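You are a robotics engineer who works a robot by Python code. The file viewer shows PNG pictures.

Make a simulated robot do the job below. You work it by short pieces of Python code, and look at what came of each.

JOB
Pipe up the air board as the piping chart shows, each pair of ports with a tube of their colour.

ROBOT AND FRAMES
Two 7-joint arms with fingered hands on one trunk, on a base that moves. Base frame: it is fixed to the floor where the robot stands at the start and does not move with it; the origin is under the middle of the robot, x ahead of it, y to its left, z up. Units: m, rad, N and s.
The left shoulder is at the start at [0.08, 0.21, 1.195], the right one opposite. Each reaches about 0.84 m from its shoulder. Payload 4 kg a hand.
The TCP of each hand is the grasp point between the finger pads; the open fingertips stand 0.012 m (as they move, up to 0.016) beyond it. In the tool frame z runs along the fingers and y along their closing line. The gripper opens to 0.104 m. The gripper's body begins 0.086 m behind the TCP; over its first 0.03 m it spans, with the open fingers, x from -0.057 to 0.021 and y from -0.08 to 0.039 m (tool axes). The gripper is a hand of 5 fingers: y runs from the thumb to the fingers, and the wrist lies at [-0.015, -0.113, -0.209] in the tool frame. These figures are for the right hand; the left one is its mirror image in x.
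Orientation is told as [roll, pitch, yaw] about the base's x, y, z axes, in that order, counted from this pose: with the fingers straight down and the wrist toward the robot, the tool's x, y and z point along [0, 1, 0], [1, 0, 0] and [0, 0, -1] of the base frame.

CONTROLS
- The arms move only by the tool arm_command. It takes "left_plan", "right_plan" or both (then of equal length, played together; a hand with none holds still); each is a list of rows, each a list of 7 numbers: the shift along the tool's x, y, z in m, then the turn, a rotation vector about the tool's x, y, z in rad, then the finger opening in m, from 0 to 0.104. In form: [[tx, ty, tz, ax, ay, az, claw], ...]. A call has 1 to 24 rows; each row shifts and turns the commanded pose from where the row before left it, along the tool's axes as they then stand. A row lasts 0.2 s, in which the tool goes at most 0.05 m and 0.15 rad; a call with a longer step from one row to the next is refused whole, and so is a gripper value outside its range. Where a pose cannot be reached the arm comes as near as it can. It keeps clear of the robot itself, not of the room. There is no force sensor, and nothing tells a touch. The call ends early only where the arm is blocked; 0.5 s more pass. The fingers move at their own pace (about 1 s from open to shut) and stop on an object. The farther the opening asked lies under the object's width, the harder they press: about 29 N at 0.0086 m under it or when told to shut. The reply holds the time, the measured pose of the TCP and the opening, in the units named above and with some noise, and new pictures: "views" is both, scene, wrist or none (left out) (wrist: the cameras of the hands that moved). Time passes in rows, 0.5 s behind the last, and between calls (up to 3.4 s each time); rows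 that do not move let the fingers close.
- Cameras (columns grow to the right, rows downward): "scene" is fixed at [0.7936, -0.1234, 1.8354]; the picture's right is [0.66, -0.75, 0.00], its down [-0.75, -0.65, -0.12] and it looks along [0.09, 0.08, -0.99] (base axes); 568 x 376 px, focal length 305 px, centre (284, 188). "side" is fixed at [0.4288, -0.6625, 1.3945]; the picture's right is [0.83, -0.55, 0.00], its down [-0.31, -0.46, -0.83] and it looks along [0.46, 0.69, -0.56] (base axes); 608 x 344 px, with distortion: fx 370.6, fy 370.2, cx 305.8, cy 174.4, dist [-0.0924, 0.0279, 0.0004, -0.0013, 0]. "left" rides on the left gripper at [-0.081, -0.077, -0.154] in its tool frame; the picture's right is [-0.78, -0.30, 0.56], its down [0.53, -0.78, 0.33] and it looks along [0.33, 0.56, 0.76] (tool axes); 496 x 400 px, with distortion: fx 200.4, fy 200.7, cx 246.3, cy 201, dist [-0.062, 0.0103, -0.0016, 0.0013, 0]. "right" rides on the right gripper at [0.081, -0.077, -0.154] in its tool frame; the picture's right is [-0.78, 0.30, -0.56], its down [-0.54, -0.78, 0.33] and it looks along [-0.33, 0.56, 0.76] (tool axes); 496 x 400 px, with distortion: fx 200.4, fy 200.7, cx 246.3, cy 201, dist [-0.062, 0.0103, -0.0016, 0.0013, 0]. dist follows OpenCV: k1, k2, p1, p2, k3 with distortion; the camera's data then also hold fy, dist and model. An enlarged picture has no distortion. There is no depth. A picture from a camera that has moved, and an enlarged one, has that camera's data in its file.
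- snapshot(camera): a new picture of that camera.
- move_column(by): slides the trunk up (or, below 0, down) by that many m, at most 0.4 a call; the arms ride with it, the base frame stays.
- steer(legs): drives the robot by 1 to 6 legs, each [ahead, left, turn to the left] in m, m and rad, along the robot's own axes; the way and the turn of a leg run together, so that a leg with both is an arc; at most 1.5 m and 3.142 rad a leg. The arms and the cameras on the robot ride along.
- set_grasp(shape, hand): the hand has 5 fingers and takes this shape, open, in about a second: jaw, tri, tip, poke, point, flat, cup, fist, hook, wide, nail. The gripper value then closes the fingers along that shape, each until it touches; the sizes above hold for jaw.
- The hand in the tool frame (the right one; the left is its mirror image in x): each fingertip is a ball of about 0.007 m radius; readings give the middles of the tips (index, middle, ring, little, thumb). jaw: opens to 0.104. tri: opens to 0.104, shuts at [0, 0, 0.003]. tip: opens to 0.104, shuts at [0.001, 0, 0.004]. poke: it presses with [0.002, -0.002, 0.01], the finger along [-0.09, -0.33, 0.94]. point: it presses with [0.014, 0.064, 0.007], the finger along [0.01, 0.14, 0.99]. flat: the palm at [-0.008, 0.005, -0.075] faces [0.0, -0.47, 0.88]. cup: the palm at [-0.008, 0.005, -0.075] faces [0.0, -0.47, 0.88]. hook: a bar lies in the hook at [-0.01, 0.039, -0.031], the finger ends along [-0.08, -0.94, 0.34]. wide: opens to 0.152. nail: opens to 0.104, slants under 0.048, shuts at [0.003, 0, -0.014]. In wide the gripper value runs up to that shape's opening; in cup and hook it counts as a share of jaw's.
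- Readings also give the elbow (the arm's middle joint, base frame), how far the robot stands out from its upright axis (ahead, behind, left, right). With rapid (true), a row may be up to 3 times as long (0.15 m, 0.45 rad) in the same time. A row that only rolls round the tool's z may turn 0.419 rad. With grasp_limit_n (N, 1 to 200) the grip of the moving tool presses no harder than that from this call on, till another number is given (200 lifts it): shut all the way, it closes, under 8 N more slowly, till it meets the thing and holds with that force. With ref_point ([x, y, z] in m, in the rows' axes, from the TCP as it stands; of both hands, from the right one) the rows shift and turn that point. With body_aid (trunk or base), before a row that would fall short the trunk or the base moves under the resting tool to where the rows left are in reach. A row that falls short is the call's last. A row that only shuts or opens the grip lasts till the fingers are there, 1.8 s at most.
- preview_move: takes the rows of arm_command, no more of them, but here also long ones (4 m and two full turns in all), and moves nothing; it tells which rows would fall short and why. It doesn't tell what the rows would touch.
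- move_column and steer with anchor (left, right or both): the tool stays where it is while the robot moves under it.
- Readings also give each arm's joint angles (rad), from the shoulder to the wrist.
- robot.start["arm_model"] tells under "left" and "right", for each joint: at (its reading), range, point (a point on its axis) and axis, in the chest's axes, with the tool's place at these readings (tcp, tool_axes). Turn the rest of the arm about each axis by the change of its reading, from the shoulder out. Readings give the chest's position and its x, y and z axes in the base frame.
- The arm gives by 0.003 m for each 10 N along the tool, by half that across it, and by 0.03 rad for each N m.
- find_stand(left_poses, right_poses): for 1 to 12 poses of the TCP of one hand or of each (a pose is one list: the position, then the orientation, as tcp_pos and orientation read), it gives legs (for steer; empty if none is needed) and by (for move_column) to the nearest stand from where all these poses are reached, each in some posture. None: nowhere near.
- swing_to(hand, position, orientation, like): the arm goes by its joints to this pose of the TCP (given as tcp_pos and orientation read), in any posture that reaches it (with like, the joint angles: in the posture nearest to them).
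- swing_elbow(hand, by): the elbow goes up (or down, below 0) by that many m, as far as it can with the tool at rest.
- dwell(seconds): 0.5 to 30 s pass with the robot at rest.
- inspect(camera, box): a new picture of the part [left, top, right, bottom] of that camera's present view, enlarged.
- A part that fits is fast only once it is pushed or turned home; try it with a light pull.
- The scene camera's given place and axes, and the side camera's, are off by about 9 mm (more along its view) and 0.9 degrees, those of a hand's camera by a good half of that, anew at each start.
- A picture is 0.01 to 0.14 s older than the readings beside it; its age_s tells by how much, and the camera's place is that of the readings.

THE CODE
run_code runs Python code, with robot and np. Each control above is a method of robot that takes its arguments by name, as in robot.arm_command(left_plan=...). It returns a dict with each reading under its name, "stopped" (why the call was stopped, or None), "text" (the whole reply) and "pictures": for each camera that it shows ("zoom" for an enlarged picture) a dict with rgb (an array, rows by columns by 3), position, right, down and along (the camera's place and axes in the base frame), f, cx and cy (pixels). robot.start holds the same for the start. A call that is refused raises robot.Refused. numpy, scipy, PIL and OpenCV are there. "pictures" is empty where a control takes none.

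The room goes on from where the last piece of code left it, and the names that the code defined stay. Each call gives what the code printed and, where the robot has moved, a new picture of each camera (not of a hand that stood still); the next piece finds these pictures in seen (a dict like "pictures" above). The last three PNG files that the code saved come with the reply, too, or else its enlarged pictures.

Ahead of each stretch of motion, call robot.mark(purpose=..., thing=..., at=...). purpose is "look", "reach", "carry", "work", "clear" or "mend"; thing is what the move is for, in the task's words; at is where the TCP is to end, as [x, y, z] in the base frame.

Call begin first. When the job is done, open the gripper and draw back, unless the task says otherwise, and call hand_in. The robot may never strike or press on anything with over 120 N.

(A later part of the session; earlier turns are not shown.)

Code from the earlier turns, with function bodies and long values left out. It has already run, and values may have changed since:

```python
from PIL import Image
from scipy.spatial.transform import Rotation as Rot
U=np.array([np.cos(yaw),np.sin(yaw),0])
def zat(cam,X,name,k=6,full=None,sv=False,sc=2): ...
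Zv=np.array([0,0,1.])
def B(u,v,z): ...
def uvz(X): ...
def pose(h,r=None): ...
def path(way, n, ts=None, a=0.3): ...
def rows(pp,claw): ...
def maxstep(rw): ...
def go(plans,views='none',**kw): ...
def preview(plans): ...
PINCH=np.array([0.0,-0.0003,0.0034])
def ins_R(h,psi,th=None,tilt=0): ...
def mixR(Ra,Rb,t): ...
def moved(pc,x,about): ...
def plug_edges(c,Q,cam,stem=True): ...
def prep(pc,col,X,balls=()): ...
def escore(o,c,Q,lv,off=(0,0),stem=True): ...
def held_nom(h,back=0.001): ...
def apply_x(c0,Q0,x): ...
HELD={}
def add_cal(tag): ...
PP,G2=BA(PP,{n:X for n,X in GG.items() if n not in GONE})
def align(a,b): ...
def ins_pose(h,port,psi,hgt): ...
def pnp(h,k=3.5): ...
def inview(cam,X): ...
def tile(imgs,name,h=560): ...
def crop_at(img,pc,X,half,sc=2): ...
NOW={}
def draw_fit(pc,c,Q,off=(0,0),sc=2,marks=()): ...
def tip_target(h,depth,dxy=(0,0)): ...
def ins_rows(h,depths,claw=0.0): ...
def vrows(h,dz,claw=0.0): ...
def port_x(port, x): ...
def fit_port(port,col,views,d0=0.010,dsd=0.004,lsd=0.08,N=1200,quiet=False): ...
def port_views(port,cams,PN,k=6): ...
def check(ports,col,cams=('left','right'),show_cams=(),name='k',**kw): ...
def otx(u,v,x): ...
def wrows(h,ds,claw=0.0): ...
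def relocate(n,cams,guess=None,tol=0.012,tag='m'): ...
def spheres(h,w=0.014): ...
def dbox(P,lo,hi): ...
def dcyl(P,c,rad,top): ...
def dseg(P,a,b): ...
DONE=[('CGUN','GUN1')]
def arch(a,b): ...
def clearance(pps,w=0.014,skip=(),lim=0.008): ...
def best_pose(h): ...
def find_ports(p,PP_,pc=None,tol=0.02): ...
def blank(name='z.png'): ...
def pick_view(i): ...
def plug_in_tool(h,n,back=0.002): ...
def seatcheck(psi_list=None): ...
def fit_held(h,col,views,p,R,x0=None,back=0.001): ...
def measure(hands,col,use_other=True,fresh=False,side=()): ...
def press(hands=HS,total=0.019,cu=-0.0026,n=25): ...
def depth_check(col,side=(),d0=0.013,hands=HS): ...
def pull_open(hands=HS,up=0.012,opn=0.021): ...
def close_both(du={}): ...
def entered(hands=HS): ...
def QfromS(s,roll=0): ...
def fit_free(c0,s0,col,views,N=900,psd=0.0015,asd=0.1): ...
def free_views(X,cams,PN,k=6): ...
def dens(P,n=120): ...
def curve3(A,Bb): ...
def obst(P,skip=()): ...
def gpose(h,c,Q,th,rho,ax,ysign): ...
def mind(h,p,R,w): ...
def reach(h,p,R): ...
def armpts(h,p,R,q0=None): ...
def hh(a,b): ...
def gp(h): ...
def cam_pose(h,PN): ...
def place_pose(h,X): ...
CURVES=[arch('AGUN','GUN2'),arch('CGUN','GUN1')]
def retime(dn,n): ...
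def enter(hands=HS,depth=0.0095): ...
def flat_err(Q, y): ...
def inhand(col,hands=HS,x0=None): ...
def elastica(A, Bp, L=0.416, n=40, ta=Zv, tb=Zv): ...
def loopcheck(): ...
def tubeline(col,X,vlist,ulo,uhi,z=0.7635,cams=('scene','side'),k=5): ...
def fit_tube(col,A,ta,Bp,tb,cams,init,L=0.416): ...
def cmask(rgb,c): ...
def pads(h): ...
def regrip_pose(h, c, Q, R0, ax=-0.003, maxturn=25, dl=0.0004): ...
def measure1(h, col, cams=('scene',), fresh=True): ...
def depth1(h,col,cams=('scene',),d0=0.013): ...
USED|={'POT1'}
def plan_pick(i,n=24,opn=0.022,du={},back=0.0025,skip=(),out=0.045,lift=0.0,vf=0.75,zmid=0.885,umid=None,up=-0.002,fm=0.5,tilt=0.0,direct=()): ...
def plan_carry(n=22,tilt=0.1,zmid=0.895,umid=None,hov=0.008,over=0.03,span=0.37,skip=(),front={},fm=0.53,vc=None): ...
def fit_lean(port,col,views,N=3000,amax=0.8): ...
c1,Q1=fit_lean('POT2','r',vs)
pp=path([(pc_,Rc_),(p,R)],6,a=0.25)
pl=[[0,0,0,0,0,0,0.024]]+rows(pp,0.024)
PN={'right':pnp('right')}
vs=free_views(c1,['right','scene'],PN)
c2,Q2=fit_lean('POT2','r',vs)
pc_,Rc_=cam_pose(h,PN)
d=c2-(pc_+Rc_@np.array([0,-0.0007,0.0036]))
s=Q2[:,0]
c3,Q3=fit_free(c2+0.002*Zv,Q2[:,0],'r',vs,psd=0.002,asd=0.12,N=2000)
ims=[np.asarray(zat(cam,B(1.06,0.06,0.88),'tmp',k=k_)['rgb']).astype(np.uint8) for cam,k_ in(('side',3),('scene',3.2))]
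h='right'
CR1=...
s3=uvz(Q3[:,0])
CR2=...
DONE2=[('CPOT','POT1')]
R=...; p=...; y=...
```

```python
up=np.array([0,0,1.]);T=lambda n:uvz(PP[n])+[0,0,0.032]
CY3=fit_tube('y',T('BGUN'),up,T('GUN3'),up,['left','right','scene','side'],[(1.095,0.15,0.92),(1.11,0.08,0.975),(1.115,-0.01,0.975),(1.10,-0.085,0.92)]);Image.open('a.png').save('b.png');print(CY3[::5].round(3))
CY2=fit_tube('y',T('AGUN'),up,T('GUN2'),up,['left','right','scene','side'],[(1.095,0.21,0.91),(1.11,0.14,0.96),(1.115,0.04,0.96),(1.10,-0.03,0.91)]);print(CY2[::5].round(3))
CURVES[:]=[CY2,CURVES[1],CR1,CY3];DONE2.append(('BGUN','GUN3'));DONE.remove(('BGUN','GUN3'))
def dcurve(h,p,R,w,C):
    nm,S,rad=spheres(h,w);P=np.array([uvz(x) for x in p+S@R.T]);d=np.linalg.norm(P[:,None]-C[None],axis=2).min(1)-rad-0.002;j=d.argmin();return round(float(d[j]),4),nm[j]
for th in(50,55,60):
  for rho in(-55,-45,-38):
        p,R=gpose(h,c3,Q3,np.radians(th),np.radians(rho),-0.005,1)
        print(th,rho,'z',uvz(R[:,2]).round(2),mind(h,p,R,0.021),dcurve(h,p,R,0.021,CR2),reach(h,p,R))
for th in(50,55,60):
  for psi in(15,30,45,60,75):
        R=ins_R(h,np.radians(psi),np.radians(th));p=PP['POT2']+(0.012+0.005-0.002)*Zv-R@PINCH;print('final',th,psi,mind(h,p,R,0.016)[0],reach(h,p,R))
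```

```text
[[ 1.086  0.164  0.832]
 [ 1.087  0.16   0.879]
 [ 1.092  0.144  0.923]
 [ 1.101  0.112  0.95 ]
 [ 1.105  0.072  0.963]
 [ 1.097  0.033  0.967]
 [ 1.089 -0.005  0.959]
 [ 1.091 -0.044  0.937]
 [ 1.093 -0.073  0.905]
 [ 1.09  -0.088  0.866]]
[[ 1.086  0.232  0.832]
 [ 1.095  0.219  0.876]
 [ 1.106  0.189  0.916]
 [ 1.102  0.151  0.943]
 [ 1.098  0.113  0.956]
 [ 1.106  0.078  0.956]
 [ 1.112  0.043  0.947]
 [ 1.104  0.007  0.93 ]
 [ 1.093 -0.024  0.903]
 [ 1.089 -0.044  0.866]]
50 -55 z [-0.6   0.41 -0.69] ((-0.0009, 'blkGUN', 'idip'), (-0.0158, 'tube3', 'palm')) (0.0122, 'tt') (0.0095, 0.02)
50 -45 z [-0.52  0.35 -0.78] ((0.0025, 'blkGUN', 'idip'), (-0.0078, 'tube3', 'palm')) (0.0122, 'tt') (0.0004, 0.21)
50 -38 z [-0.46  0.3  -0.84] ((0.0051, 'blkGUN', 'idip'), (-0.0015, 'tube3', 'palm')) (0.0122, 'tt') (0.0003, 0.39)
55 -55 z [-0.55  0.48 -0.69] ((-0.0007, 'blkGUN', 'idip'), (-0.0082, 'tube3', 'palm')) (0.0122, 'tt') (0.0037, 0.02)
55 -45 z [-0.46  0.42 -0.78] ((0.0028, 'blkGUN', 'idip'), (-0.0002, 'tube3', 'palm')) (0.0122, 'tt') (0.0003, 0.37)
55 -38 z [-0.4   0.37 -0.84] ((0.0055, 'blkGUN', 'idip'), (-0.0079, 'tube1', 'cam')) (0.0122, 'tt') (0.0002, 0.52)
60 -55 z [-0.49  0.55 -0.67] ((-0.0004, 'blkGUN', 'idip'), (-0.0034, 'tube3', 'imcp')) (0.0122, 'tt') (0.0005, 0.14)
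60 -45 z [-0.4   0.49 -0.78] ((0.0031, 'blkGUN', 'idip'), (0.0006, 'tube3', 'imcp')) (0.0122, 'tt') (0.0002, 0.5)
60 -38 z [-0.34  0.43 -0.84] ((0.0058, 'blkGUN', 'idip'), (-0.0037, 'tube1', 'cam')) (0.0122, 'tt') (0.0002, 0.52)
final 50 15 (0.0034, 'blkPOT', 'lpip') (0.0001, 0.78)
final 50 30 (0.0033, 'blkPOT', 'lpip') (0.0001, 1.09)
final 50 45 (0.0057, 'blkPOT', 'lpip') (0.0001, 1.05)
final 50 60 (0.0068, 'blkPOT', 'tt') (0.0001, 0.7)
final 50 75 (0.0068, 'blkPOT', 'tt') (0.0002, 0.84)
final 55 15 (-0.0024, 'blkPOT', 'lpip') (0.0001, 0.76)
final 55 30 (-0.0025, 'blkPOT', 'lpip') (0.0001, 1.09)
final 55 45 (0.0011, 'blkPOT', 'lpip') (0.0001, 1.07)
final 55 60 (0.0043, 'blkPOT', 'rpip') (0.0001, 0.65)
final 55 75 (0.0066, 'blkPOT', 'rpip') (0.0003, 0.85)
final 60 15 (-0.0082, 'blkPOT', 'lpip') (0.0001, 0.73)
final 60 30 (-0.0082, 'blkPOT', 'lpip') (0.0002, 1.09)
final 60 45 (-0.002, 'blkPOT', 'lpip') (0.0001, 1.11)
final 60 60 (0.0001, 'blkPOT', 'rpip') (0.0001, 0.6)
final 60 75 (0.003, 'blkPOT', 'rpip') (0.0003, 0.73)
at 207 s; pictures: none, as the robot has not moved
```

```python
def dplug(h,p,R,w,c,Q):
    nm,S,rad=spheres(h,w);rad=rad.copy();rad[nm.index('it')]=0.0068;rad[nm.index('tt')]=0.0075;L=(p+S@R.T-c)@Q
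    rr=np.max([np.abs(L[:,1]*np.cos(a)+L[:,2]*np.sin(a)) for a in np.radians([30,90,150])],0)-0.007;ax=np.abs(L[:,0])-0.012
    d=np.hypot(np.maximum(rr,0),np.maximum(ax,0))+np.minimum(np.maximum(rr,ax),0)-rad
    d=np.minimum(d,np.hypot(np.hypot(L[:,1],L[:,2]),np.maximum(np.abs(L[:,0])-0.024,0))-0.003-rad);j=d.argmin();return round(float(d[j]),4),nm[j]
pc_,Rc_=cam_pose(h,PN);p,R=gpose(h,c3,Q3,np.radians(56),np.radians(-42),-0.005,1)
Rm=mixR(Rc_,R,0.55);pin=lambda X,Rr:X-Rr@PINCH
X0=pc_+Rc_@PINCH;X1=p+R@PINCH;print(uvz(X0),uvz(X1))
best=[]
for du_ in(-0.004,0,0.004,0.007):
  for dv_ in(-0.008,-0.005,-0.002):
    for dz_ in(0,0.003,0.006):
      pp=path([(pc_,Rc_),(pin(0.5*(X0+X1)+B(du_,dv_,dz_),Rm),Rm),(p,R)],16,ts=[0,0.55,1],a=0.2)
      best.append((min(dplug(h,a,b,0.024,c3,Q3)[0] for a,b in pp[2:]),du_,dv_,dz_))
best.sort(reverse=True);print(best[:5]);_,du_,dv_,dz_=best[0]
pp=retime({h:path([(pc_,Rc_),(pin(0.5*(X0+X1)+B(du_,dv_,dz_),Rm),Rm),(p,R)],60,ts=[0,0.55,1],a=0.2)},9)[h]
for a,b in pp: print(dplug(h,a,b,0.024,c3,Q3),mind(h,a,b,0.024),dcurve(h,a,b,0.024,CR2))
pl=rows(pp,0.023);print(maxstep(pl));preview({h:pl});blank()
```

```text
[ 1.0127 -0.0386  0.8236] [ 1.0298 -0.0389  0.8144]
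[(0.0005, -0.004, -0.008, 0.006), (0.0003, 0.007, -0.008, 0.006), (0.0002, 0.007, -0.008, 0.003), (0.0002, 0, -0.008, 0.006), (0.0001, 0.007, -0.008, 0)]
(0.0002, 'it') ((0.0078, 'POT1', 'tt'), (0.0163, 'tube2', 'tt')) (0.0106, 'it')
(0.0005, 'it') ((0.0093, 'POT1', 'tt'), (0.0172, 'tube2', 'tt')) (0.012, 'it')
(0.0018, 'it') ((0.0115, 'POT1', 'tt'), (0.0186, 'tube2', 'tt')) (0.0142, 'it')
(0.0037, 'it') ((0.013, 'POT1', 'tt'), (0.0194, 'tube2', 'tt')) (0.0156, 'it')
(0.0047, 'it') ((0.0132, 'blkPOT', 'it'), (0.0195, 'tube2', 'tt')) (0.0163, 'it')
(0.0048, 'it') ((0.0118, 'blkPOT', 'it'), (0.0189, 'tube2', 'tt')) (0.0163, 'it')
(0.0037, 'it') ((0.0094, 'blkPOT', 'it'), (0.0175, 'tube1', 'cam')) (0.0154, 'it')
(0.0013, 'it') ((0.0068, 'blkPOT', 'it'), (-0.0022, 'tube1', 'cam')) (0.0144, 'it')
(0.0038, 'it') ((0.0062, 'blkPOT', 'it'), (-0.0074, 'tube1', 'cam')) (0.0145, 'it')
(0.0042, 'tt') ((0.003, 'blkGUN', 'idip'), (-0.0008, 'tube1', 'cam')) (0.0133, 'tt')
(np.float64(0.0066563040085395615), np.float64(0.10635280164979463))
every row is in reach
right fingertips at the last pose, as now bent (base frame): [[1.013, -0.248, 0.802], [1.012, -0.263, 0.858], [1.0, -0.275, 0.865], [0.993, -0.284, 0.871], [0.994, -0.224, 0.826]]
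at 207 s; pictures: scene, side, z.png
```

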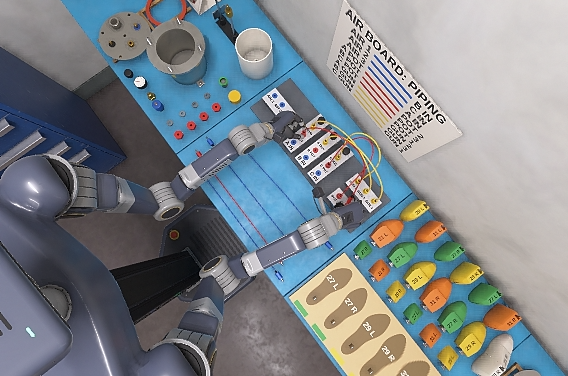

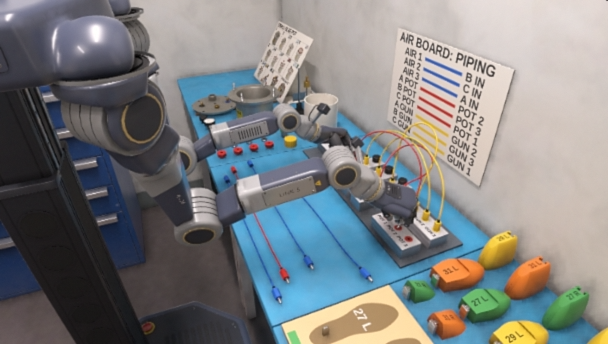

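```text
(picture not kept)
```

```python
robot.mark(purpose='mend',thing='loose red plug at port POT 2',at=p.tolist())
r=go({h:pl[:5]})
PN={'right':pnp('right')};vs=free_views(c3,['right','scene','side'],PN);print([v['cam'] for v in vs])
c4,Q4=fit_free(c3,Q3[:,0],'r',[vs[0],vs[2]],psd=0.002,asd=0.12,N=2000)
print('tip-port',(uvz(c4+0.026*Q4[:,0]-PP['POT2'])*1e3).round(1),'lean',np.degrees(np.arccos(-Q4[2,0])).round(1))
tile([crop_at(draw_fit(v,c4,Q4,marks=[PP['POT2']],sc=3),v,c4,0.035,3) for v in vs],'a.png',460);blank('b.png');blank()
```

```text
t 208.8 stopped None chest [0.4336, 0.0679, 1.1956]
  left uvz [1.0421 0.2362 0.8246] ori [-0.745, -0.025, 0.42] w 0.0099 tips [-0.0013, 0.0133, 0.0033] [-0.0011, -0.014, 0.0032] elb [0.56 0.31 0.91]
  right uvz [ 1.0183 -0.0477  0.8281] ori [0.179, 0.301, -0.792] w 0.0218 tips [0.0002, 0.0184, 0.0046] [-0.0004, -0.0202, 0.0027] elb [0.67 0.04 0.98]
["right joints allow a turn about the tool's z of: [1.222, -1.92]"]
right pnp 1 ports; shift [-0.3 -0.3 -0.1] rot [-0.1  0.   0.1] rms mm 0.02
['right', 'scene', 'side']
centre [ 1.025  -0.0428  0.8138] stem dir [-0.7431 -0.3135 -0.5912] tip [ 1.0057 -0.0509  0.7984] roll -21 score [116, 115] offs [ 0.2 -0.1 -0.  -0.1]
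tip-port [-2.6 -1.2 -1.9] lean 53.8
at 209 s; pictures: scene, right, side, a.png, b.png, z.png
```

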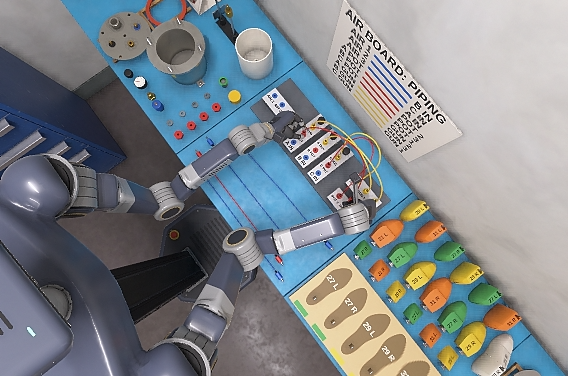

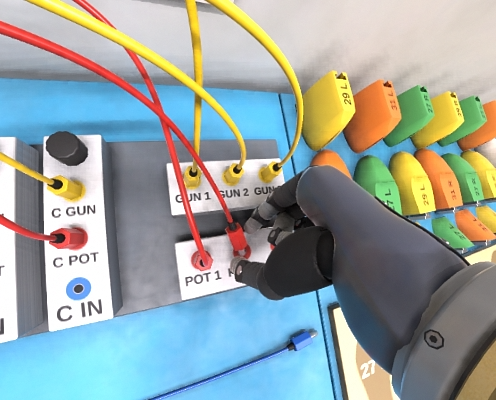

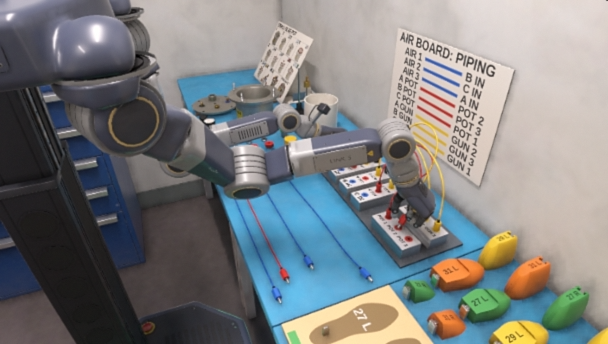

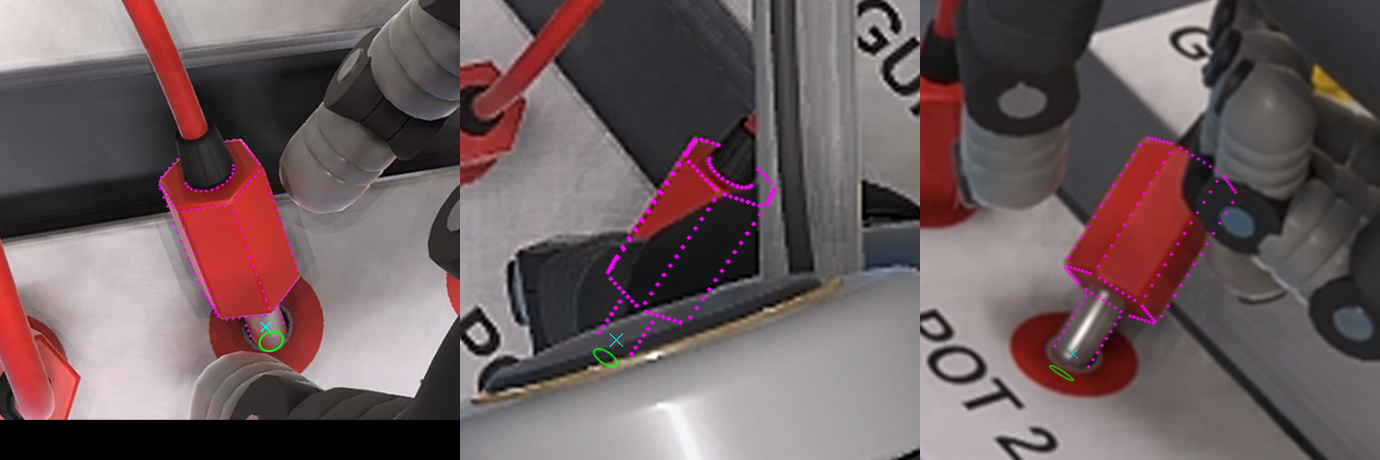

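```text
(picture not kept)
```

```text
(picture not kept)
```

```python
pc_,Rc_=cam_pose(h,PN)
for th in(50,54,58):
  for rho in(-50,-40,-30,-20):
        p,R=gpose(h,c4,Q4,np.radians(th),np.radians(rho),-0.0045,1);y=R[:,1];a=np.degrees(np.arctan2(y@Q4[:,2],y@Q4[:,1]));e=(a%60)-30
        print(th,rho,'off flats',round(e),'turn',round(np.degrees(Rot.from_matrix(Rc_.T@R).magnitude())),mind(h,p,R,0.021),dcurve(h,p,R,0.021,CR2),dcurve(h,p,R,0.021,CY3),reach(h,p,R))
```

```text
50 -50 off flats 3 turn 21 ((0.005, 'blkGUN', 'idip'), (0.0013, 'tube3', 'imcp')) (0.0131, 'it') (0.0013, 'imcp') (0.0001, 0.49)
50 -40 off flats 13 turn 16 ((0.0067, 'blkPOT', 'it'), (-0.0101, 'tube1', 'cam')) (0.0138, 'it') (0.0063, 'imcp') (0.0001, 0.53)
50 -30 off flats 23 turn 15 ((0.0072, 'blkPOT', 'it'), (-0.0204, 'tube1', 'cam')) (0.0135, 'tt') (0.0128, 'cam') (0.0001, 0.56)
50 -20 off flats -27 turn 21 ((0.0061, 'POT1', 'tt'), (-0.0019, 'tube1', 'cam')) (0.0128, 'tt') (0.0083, 'cam') (0.0001, 0.58)
54 -50 off flats 3 turn 21 ((0.0051, 'blkGUN', 'idip'), (0.0002, 'tube3', 'imcp')) (0.0131, 'it') (0.0002, 'imcp') (0.0001, 0.52)
54 -40 off flats 13 turn 15 ((0.0067, 'blkPOT', 'it'), (0.0015, 'tube1', 'cam')) (0.0138, 'it') (0.0071, 'imcp') (0.0001, 0.54)
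54 -30 off flats 23 turn 15 ((0.0072, 'blkPOT', 'it'), (-0.0126, 'tube1', 'cam')) (0.0136, 'tt') (0.0149, 'imcp') (0.0, 0.58)
54 -20 off flats -27 turn 20 ((0.0061, 'POT1', 'tt'), (-0.006, 'tube1', 'cam')) (0.0129, 'tt') (0.0168, 'cam') (0.0001, 0.6)
58 -50 off flats 3 turn 22 ((0.0053, 'blkGUN', 'idip'), (0.0014, 'tube3', 'imcp')) (0.0131, 'it') (0.0014, 'imcp') (0.0001, 0.52)
58 -40 off flats 13 turn 16 ((0.0067, 'blkPOT', 'it'), (0.0094, 'tube3', 'imcp')) (0.0138, 'it') (0.0094, 'imcp') (0.0, 0.56)
58 -30 off flats 23 turn 15 ((0.0072, 'blkPOT', 'it'), (0.0002, 'tube1', 'cam')) (0.0136, 'tt') (0.0178, 'imcp') (0.0, 0.6)
58 -20 off flats -27 turn 20 ((0.0061, 'POT1', 'tt'), (-0.0017, 'tube1', 'cam')) (0.0129, 'tt') (0.0255, 'cam') (0.0, 0.64)
at 209 s; pictures: none, as the robot has not moved
```

```python
p,R=gpose(h,c4,Q4,np.radians(53),np.radians(-47),-0.0045,1)
Rm=mixR(Rc_,R,0.65);X0=pc_+Rc_@PINCH;X1=p+R@PINCH;best=[]
for du_ in(-0.003,0,0.003):
  for dv_ in(-0.005,-0.0025,0):
    for dz_ in(-0.002,0,0.002):
      pp=path([(pc_,Rc_),(pin(0.5*(X0+X1)+B(du_,dv_,dz_),Rm),Rm),(p,R)],12,ts=[0,0.55,1],a=0.2)
      best.append((min(dplug(h,a,b,0.023,c4,Q4)[0] for a,b in pp[1:])-0.1*np.linalg.norm([du_,dv_,dz_]),du_,dv_,dz_))
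best.sort(reverse=True);_,du_,dv_,dz_=best[0]
pp=path([(pc_,Rc_),(pin(0.5*(X0+X1)+B(du_,dv_,dz_),Rm),Rm),(p,R)],6,ts=[0,0.55,1],a=0.2)
for a,b in pp: print(dplug(h,a,b,0.023,c4,Q4),mind(h,a,b,0.023))
pl=rows(pp,0.023);print(maxstep(pl))
robot.mark(purpose='mend',thing='loose red plug at port POT 2',at=p.tolist())
r=go({h:pl})
PN={'right':pnp('right')};vs=free_views(c4,['right','side'],PN)
c5,Q5=fit_free(c4,Q4[:,0],'r',vs,psd=0.0015,asd=0.08,N=1500)
pc_,Rc_=cam_pose(h,PN);d=c5-(pc_+Rc_@np.array([0,-0.0007,0.0036]));s=Q5[:,0];y=Rc_[:,1];print('plug-pinch axial,y,third',(np.array([d@s,d@y,d@np.cross(s,y)])*1e3).round(1),'s.y',s@y,'off flats',np.degrees(np.arctan2(y@Q5[:,2],y@Q5[:,1]))%60-30)
tile([crop_at(draw_fit(v,c5,Q5,marks=[PP['POT2']],sc=3),v,c5,0.035,3) for v in vs],'a.png',460);blank('b.png');blank()
```

```text
(0.0026, 'it') ((0.0124, 'blkPOT', 'it'), (0.0193, 'tube2', 'tt'))
(0.0041, 'it') ((0.0121, 'blkPOT', 'it'), (0.0204, 'tube2', 'tt'))
(0.0053, 'it') ((0.0116, 'blkPOT', 'it'), (0.0155, 'tube3', 'imcp'))
(0.0054, 'it') ((0.0108, 'blkPOT', 'it'), (0.0092, 'tube3', 'imcp'))
(0.0041, 'it') ((0.0095, 'blkPOT', 'it'), (0.0051, 'tube3', 'imcp'))
(0.004, 'tt') ((0.0079, 'blkPOT', 'it'), (0.002, 'tube3', 'imcp'))
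(0.0036, 'tt') ((0.0055, 'blkGUN', 'idip'), (0.0024, 'tube3', 'imcp'))
(np.float64(0.0048960662732022864), np.float64(0.07865397504067159))
t 210.5 stopped None chest [0.4335, 0.0678, 1.1956]
  left uvz [1.0419 0.236  0.8246] ori [-0.745, -0.025, 0.42] w 0.0099 tips [-0.0013, 0.0133, 0.0033] [-0.0011, -0.014, 0.0032] elb [0.56 0.31 0.91]
  right uvz [ 1.0289 -0.0439  0.8179] ori [0.175, 0.626, -0.8] w 0.0218 tips [0.0002, 0.0184, 0.0046] [-0.0004, -0.0202, 0.0027] elb [0.74 0.   1.04]
["right joints allow a turn about the tool's z of: [0.524, -1.222]"]
right pnp 3 ports; shift [-0.5 -0.1 -0.1] rot [-0.2  0.2  0.3] rms mm 0.04
centre [ 1.0249 -0.0424  0.8131] stem dir [-0.7464 -0.2951 -0.5965] tip [ 1.0055 -0.0501  0.7976] roll -26 score [119, 115] offs [ 0.1  0.2  0.2 -0.1]
plug-pinch axial,y,third [ 3.8  0.4 -0.2] s.y -0.0096188716299151 off flats 9.325825984738422
at 210 s; pictures: scene, right, side, a.png, b.png, z.png
```

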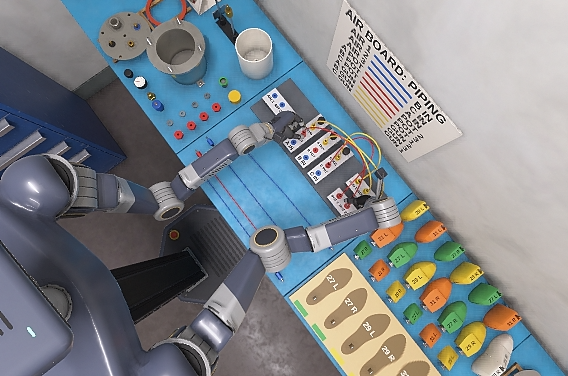

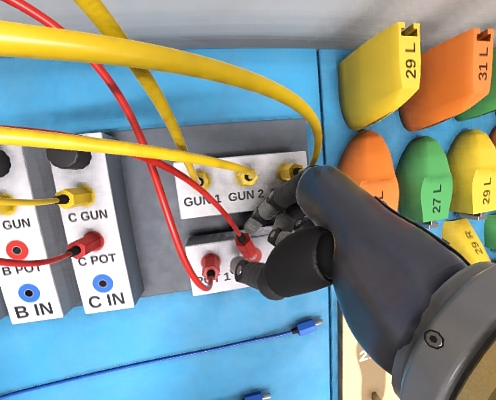

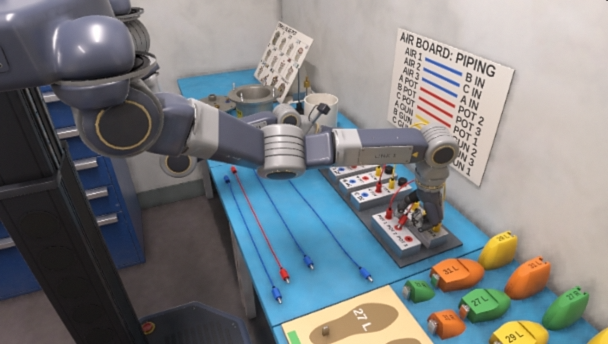

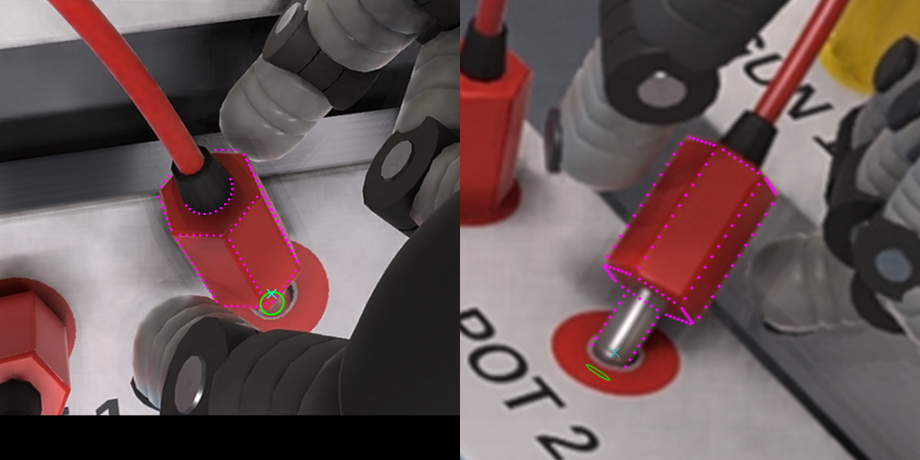

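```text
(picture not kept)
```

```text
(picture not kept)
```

```python
r=go({h:[[0,0.0003,0,0,0,0,0.0],[0,0,0,0,0,0,0.0]]},grasp_limit_n=10)
TH=np.radians(53);measure1('right','r',cams=('side',));TH=np.radians(40)
N=NOW[h];A=align(N['s'],-Zv);R1=A@N['R'];print('natural psi',-np.degrees(np.arctan2(*uvz(R1[:,1])[1::-1])))
ch,Qh=HELD[h][:2];tt=ch+0.026*Qh[:,0]
def upright(psi,hgt):
    ps0=-np.arctan2(*uvz(R1[:,1])[1::-1]);R=Rot.from_rotvec(-Zv*(psi-ps0)).as_matrix()@R1;return PP['POT2']+hgt*Zv-R@tt,R
for psi in(20,30,40,50,60): x=upright(np.radians(psi),-0.016);print(psi,mind(h,*x,0.016),reach(h,*x))
```

```text
t 212.0 stopped None chest [0.4335, 0.0679, 1.1956]
  left uvz [1.0419 0.236  0.8246] ori [-0.745, -0.025, 0.42] w 0.0099 tips [-0.0013, 0.0133, 0.0033] [-0.0011, -0.014, 0.0032] elb [0.56 0.31 0.91]
  right uvz [ 1.0294 -0.0435  0.8183] ori [0.178, 0.626, -0.8] w 0.0026 tips [0.0011, 0.0122, 0.0052] [-0.0003, -0.0112, 0.0035] elb [0.74 0.   1.04]
["right joints allow a turn about the tool's z of: [0.524, -1.222]"]
right pnp 3 ports; shift [-0.5 -0.1 -0.2] rot [-0.2  0.1  0.3] rms mm 0.03
right shift mm [ 2.8  0.7 -0.1] roll,pitch,yaw deg [21.4 -0.1 -0.5] offs [0.  0.3] score [80.5, 80.0, 79.8]
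  == right POT2 tip-port mm (u,v,z) [-2.4 -0.4 -2. ] lean deg [-42.8 -17.8]
right gap 0.0235 plug beyond index/thumb (mm) [-1.8  0.4] axial [3.8 3.7]
natural psi 20.535236967630045
20 ((-0.0013, 'blkPOT', 'lpip'), (0.0334, 'tube2', 'tt')) (0.0002, 0.8)
30 ((-0.0013, 'blkPOT', 'lpip'), (0.0311, 'tube2', 'tt')) (0.0002, 1.04)
40 ((-0.0006, 'blkPOT', 'lpip'), (0.0288, 'tube2', 'tt')) (0.0002, 1.09)
50 ((0.005, 'blkPOT', 'rpip'), (0.0268, 'tube2', 'tt')) (0.0001, 1.05)
60 ((0.005, 'blkPOT', 'rpip'), (0.025, 'tube2', 'tt')) (0.0002, 1.05)
at 212 s; pictures: scene, right, side, m_right.png, z.png
```

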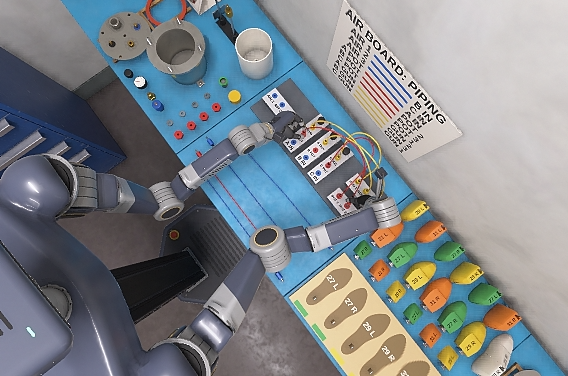

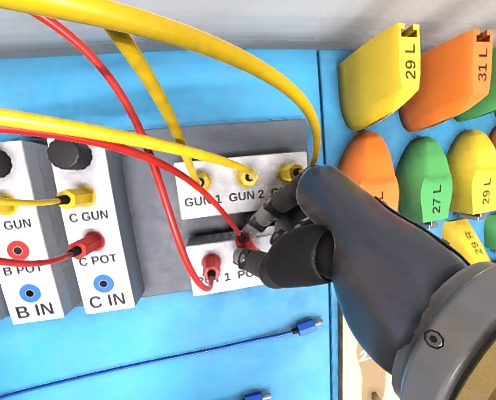

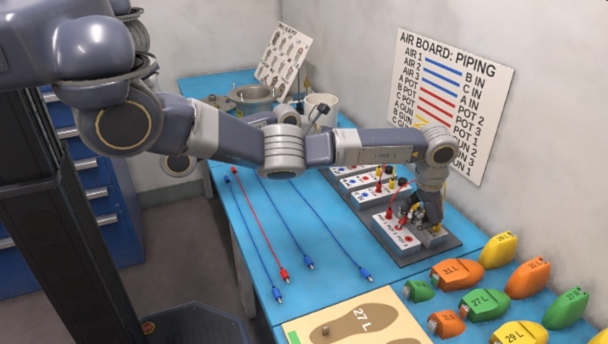

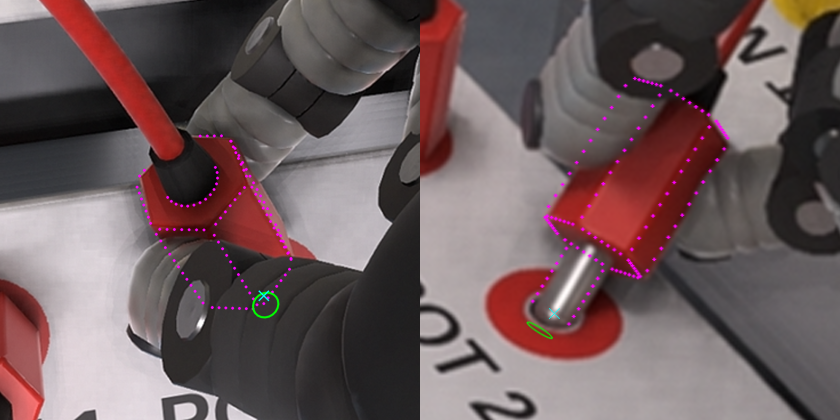

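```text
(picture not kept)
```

```python
p1,Rf=upright(np.radians(50),0.004);tip1=p1+Rf@tt;tm=N['tip']-0.003*N['s']+0.004*Zv
tp=path([(N['tip'],N['R']),(tm,mixR(N['R'],Rf,0.1)),(tip1,Rf)],12,ts=[0,0.2,1],a=0.2);pp=[(a-b@tt,b) for a,b in tp]
pl=rows(pp,0.0);print(maxstep(pl),min(mind(h,a,b,0.014)[0] for a,b in pp),min(mind(h,a,b,0.014)[1] for a,b in pp));pv=preview({h:pl})
if 'every row is in reach' in pv['text']:
    robot.mark(purpose='mend',thing='stand the red plug up over port POT 2',at=p1.tolist())
    r=go({h:pl},grasp_limit_n=10)
    TH=np.radians(53);measure1('right','r',cams=('side','scene'),fresh=False);TH=np.radians(40)
```

```text
(np.float64(0.00429699493753231), np.float64(0.14462502583387815)) (0.0052, 'blkPOT', 'it') (0.0027, 'tube3', 'imcp')
every row is in reach
right fingertips at the last pose, as now bent (base frame): [[0.987, -0.253, 0.834], [0.934, -0.265, 0.862], [0.918, -0.269, 0.854], [0.907, -0.274, 0.848], [0.974, -0.232, 0.833]]
t 214.9 stopped None chest [0.4321, 0.0685, 1.1968]
  left uvz [1.0419 0.236  0.8245] ori [-0.745, -0.025, 0.42] w 0.0099 tips [-0.0013, 0.0133, 0.0033] [-0.0011, -0.014, 0.0032] elb [0.56 0.31 0.91]
  right uvz [ 1.0052 -0.0532  0.8352] ori [0.924, -0.004, -1.064] w 0.0025 tips [0.0011, 0.0122, 0.0052] [-0.0009, -0.0107, 0.005] elb [0.52 0.04 0.91]
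["right joints allow a turn about the tool's z of: [3.491, -0.349]"]
right pnp 2 ports; shift [-0.8 -0.3 -0.3] rot [-0.1  0.   0.4] rms mm 0.04
right shift mm [2.6 0.8 0.2] roll,pitch,yaw deg [25.1 -2.   0.1] offs [0.  0.  0.4 0.3] score [102.5, 101.9, 101.8]
  == right POT2 tip-port mm (u,v,z) [-0.9 -1.3  3.9] lean deg [-1.5 -1.5]
right gap 0.023 plug beyond index/thumb (mm) [-2.1 -0.7] axial [3.6 2.1]
at 215 s; pictures: scene, right, side, m_right.png, z.png
```

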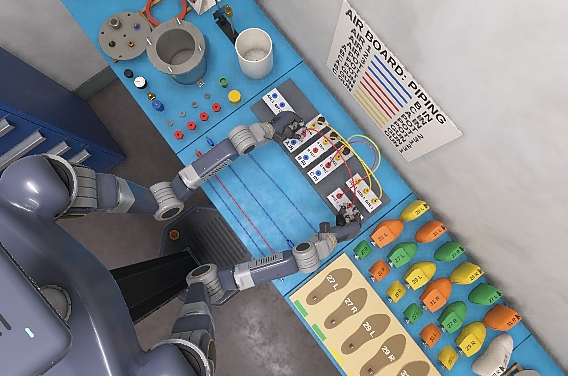

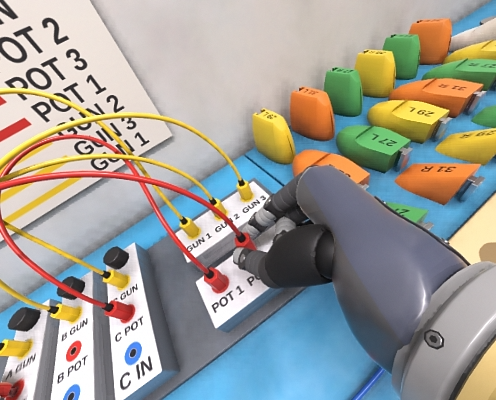

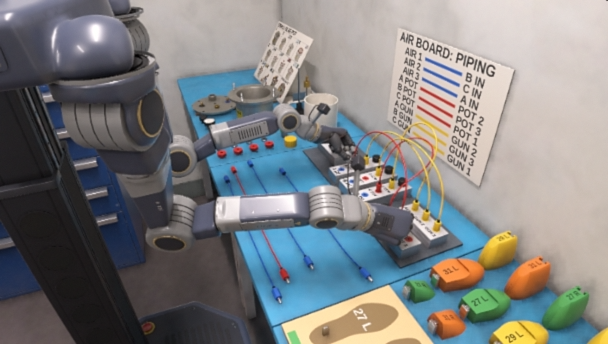

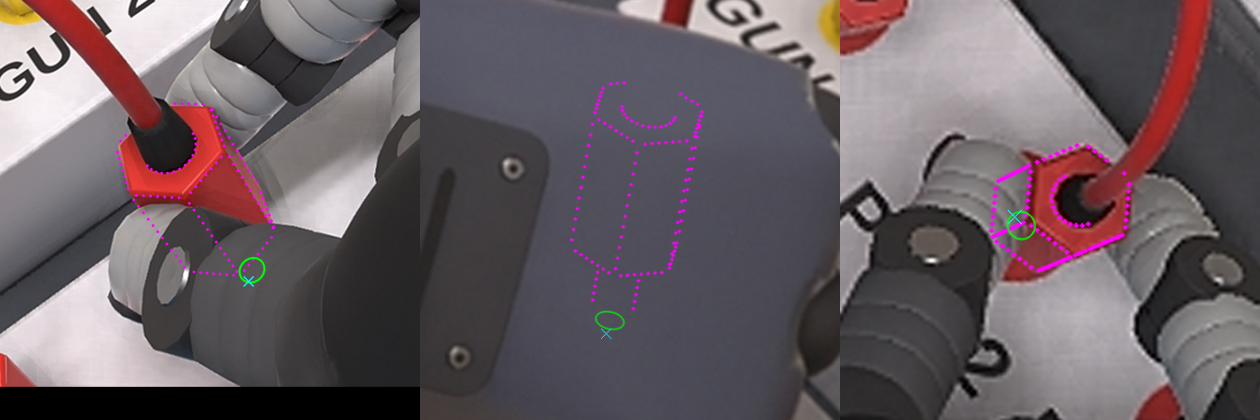

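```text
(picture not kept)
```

```python
robot.mark(purpose='work',thing='red plug into port POT 2',at=tip_target('right',0.007)[0].tolist())
r=go({'right':ins_rows('right',[-0.002,0.001,0.004,0.0058,0.0068])},grasp_limit_n=10)
TH=np.radians(53);measure1('right','r',cams=('scene',),fresh=False);TH=np.radians(40)
measure1('left','r',cams=('side',),fresh=False);entered()
```

```text
t 216.4 stopped None chest [0.4318, 0.0688, 1.1968]
  left uvz [1.0416 0.2362 0.8245] ori [-0.745, -0.025, 0.42] w 0.0099 tips [-0.0013, 0.0133, 0.0033] [-0.0011, -0.014, 0.0032] elb [0.56 0.31 0.91]
  right uvz [ 1.006  -0.0523  0.8262] ori [0.964, -0.006, -1.066] w 0.0025 tips [0.0011, 0.0122, 0.0052] [-0.0009, -0.0107, 0.005] elb [0.51 0.02 0.91]
["right joints allow a turn about the tool's z of: [3.491, -0.175]"]
right pnp 2 ports; shift [0.1 0.4 0.2] rot [ 0.   0.  -0.3] rms mm 0.04
right shift mm [ 2.4  1.2 -0.2] roll,pitch,yaw deg [27.3 -1.5  0.4] offs [ 0. -0.] score [97.2, 97.2, 93.8]
  == right POT2 tip-port mm (u,v,z) [ 1.  -0.4 -4.9] lean deg [ 0.9 -0.1]
right gap 0.023 plug beyond index/thumb (mm) [-1.7 -0.3] axial [3.4 1.9]
left pnp 5 ports; shift [-1.3  0.3  0.8] rot [ 0.7 -0.2 -0.5] rms mm 0.04
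left shift mm [ 0.2 -0.1  2.5] roll,pitch,yaw deg [-14.    3.3   0.1] offs [-0.  -0.4] score [87.8, 87.7, 86.5]
  == left APOT tip-port mm (u,v,z) [ 0.6  0.2 -5.4] lean deg [0.9 1.4]
left gap 0.0273 plug beyond index/thumb (mm) [1.8 2. ] axial [2.3 2.3]
entered True
at 216 s; pictures: scene, right, side, m_right.png, m_left.png, z.png
```

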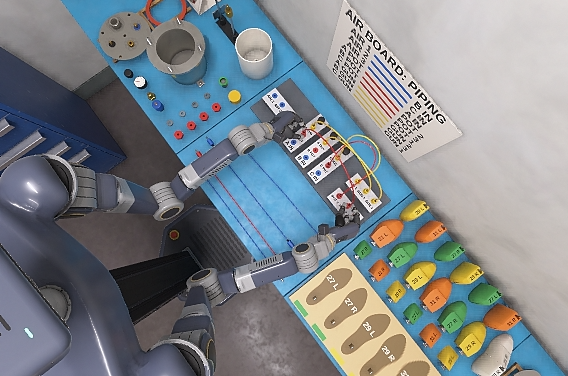

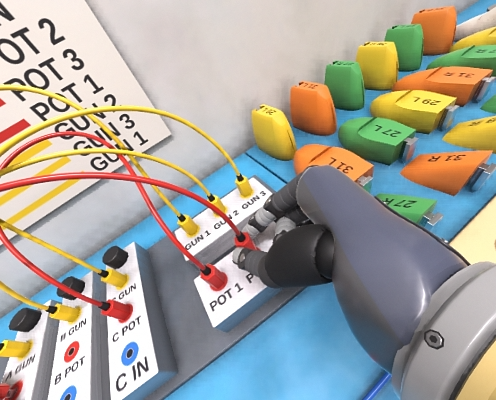

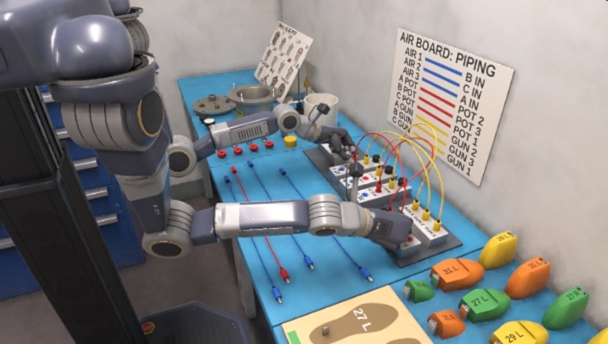

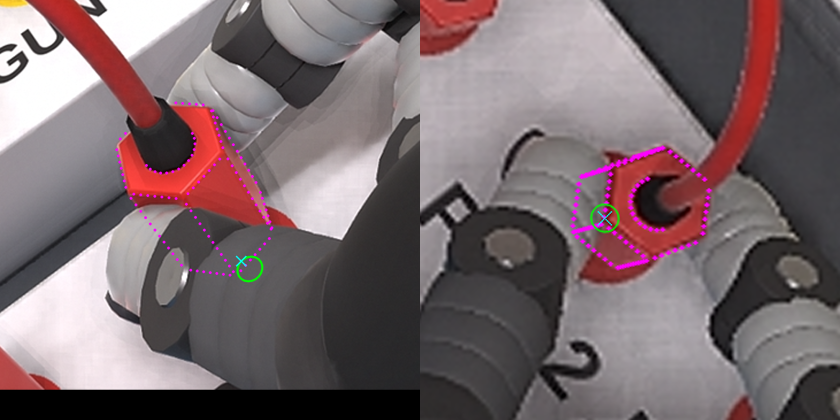

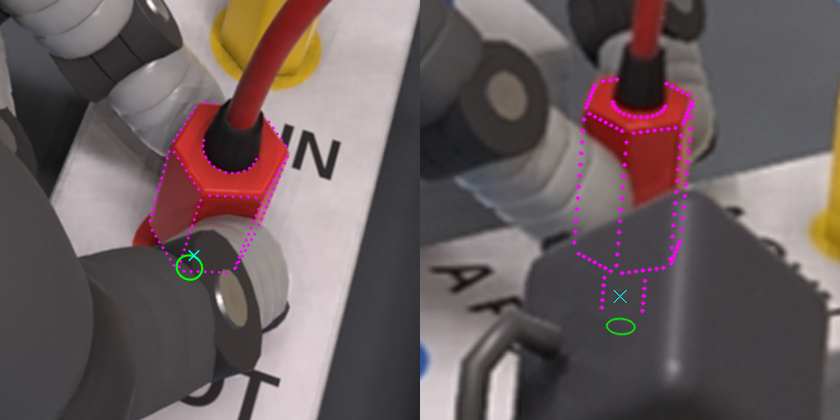

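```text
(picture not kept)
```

```python
robot.mark(purpose='work',thing='press red plug home in port POT 2',at=(pose('right')[0]-0.009*Zv).tolist())
NOW['right']['s']=NOW['right']['s']-0.02*U
r=press(('right',),total=0.019,cu=-0.0026,n=25)
depth1('right','r')
```

```text
t 218.0 stopped None chest [0.4306, 0.0694, 1.1954]
  left uvz [1.0413 0.2365 0.8246] ori [-0.745, -0.025, 0.42] w 0.0096 tips [-0.0013, 0.0133, 0.0033] [-0.0011, -0.014, 0.0032] elb [0.56 0.31 0.91]
  right uvz [ 1.0053 -0.0524  0.8159] ori [0.976, -0.014, -1.07] w 0.0024 tips [0.0011, 0.0122, 0.0052] [0.0029, -0.0097, 0.0037] elb [0.5  0.02 0.91]
["right joints allow a turn about the tool's z of: [3.491, -0.175]"]
right pnp 2 ports; shift [-0.1  0.6  0.6] rot [ 0.4 -0.1  0.3] rms mm 0.03
  ## POT2 off mm [ 0.2 -0.2] depth 14.9 lean [0.7 0.6] roll 16 offs [-0.2  0.1  0.3  0.2] score [102, 102] alt depth 14.9
at 218 s; pictures: scene, right, side, d_right.png, z.png
```

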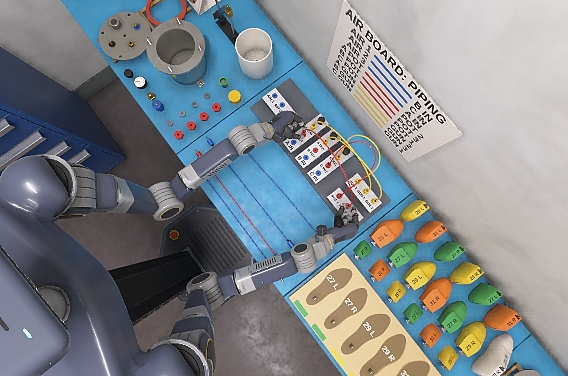

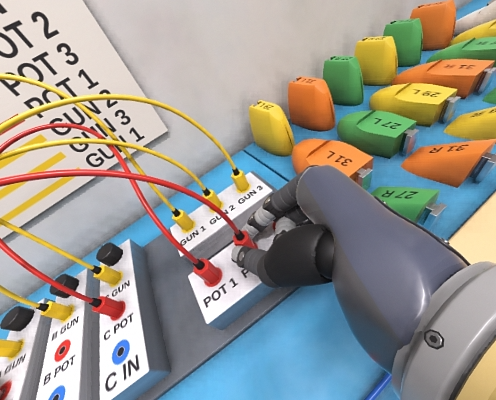

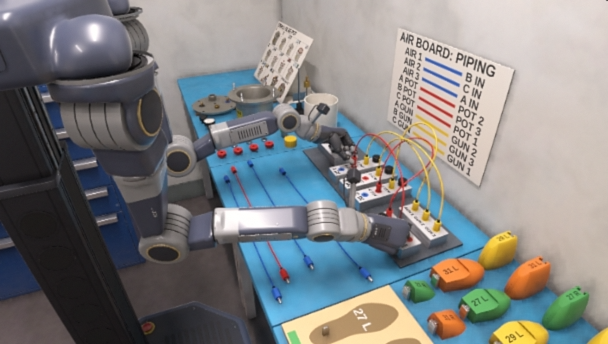

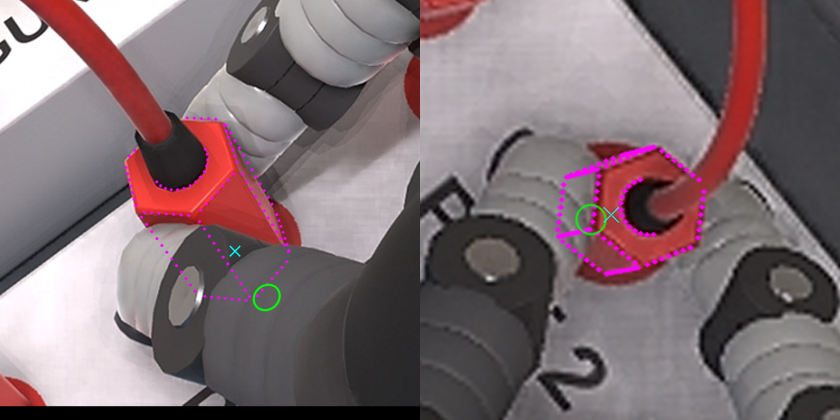

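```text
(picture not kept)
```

```python
robot.mark(purpose='work',thing='light pull on red plug in port POT 2, then let go',at=(pose('right')[0]+0.004*Zv).tolist())
r=pull_open(('right',))
depth1('right','r')
```

```text
t 220.3 stopped None chest [0.4315, 0.0679, 1.1948]
  left uvz [1.0419 0.2361 0.8246] ori [-0.745, -0.025, 0.42] w 0.0096 tips [-0.0013, 0.0133, 0.0033] [-0.0011, -0.014, 0.0032] elb [0.56 0.31 0.91]
  right uvz [ 1.0059 -0.0525  0.8177] ori [0.961, -0.003, -1.063] w 0.0223 tips [0.0013, 0.0176, 0.0046] [-0.0004, -0.0194, 0.0027] elb [0.51 0.02 0.91]
["right joints allow a turn about the tool's z of: [3.491, -0.175]"]
right pnp 2 ports; shift [ 0.4 -0.6 -0.1] rot [-0.1 -0.  -0.4] rms mm 0.03
  ## POT2 off mm [0.6 0.1] depth 14.1 lean [1.2 0.1] roll 18 offs [-0.1  0.2  0.3  0.2] score [124, 122] alt depth 13.2
at 220 s; pictures: scene, right, side, d_right.png, z.png
```

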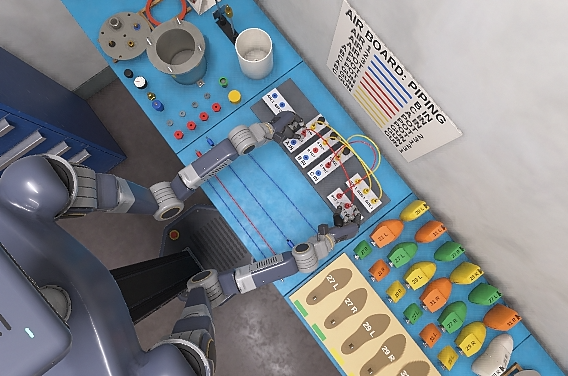

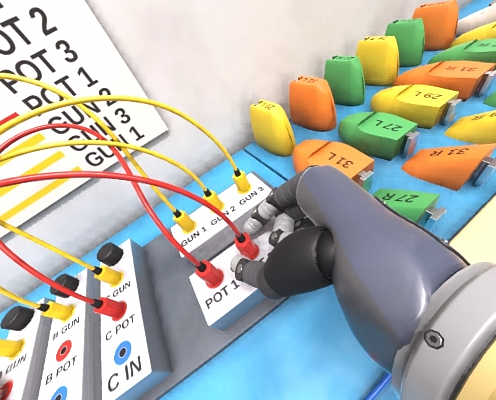

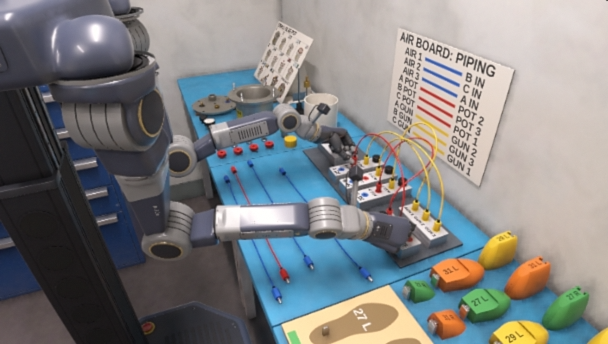

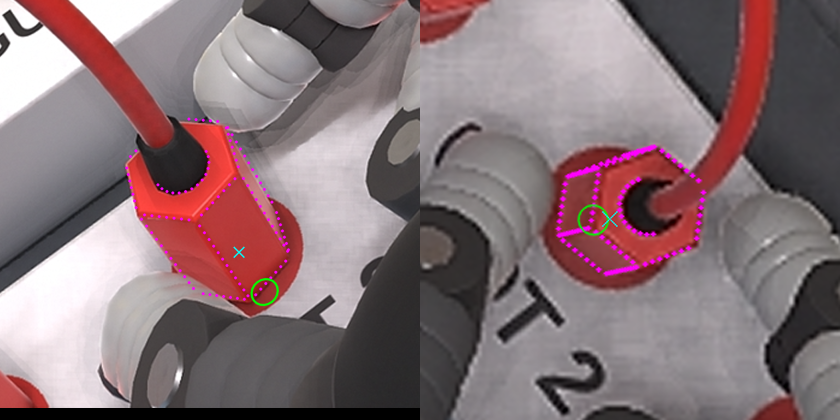

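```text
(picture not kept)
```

```python
USED|={'POT2'}
measure1('left','r',cams=('side','scene','right'),fresh=False)
```

```text
left pnp 5 ports; shift [ 0.2  0.5 -0.1] rot [ 0.5 -0.2 -1.1] rms mm 0.04
right pnp 2 ports; shift [ 0.4 -0.5 -0.1] rot [-0.1 -0.  -0.4] rms mm 0.03
left shift mm [-0.  -0.1  2.5] roll,pitch,yaw deg [-14.    3.6   0.6] offs [-0.2 -0.5  0.2 -0.1] score [153.3, 151.3, 150.8]
  == left APOT tip-port mm (u,v,z) [ 0.8  0.3 -5.1] lean deg [1.2 2. ]
left gap 0.0273 plug beyond index/thumb (mm) [1.8 2. ] axial [2.1 2.1]
at 220 s; pictures: m_left.png, z.png
```

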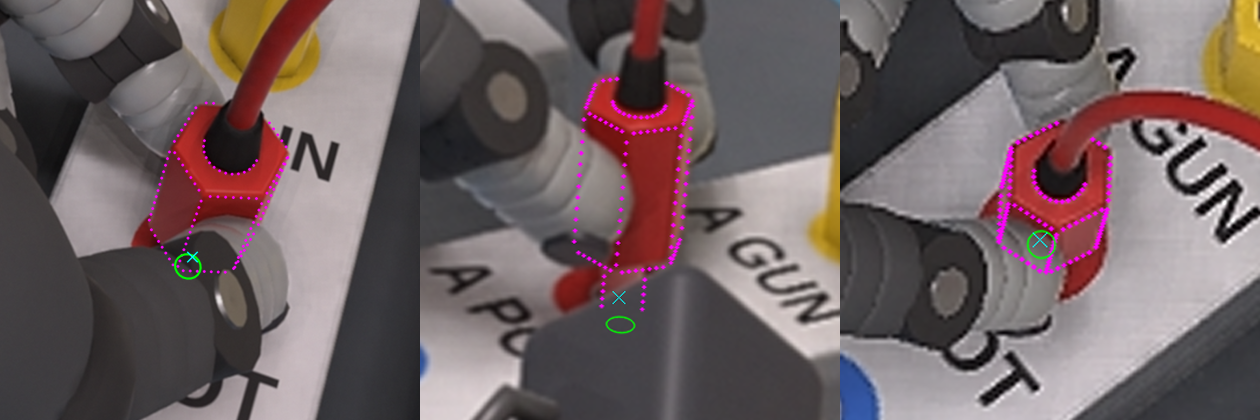

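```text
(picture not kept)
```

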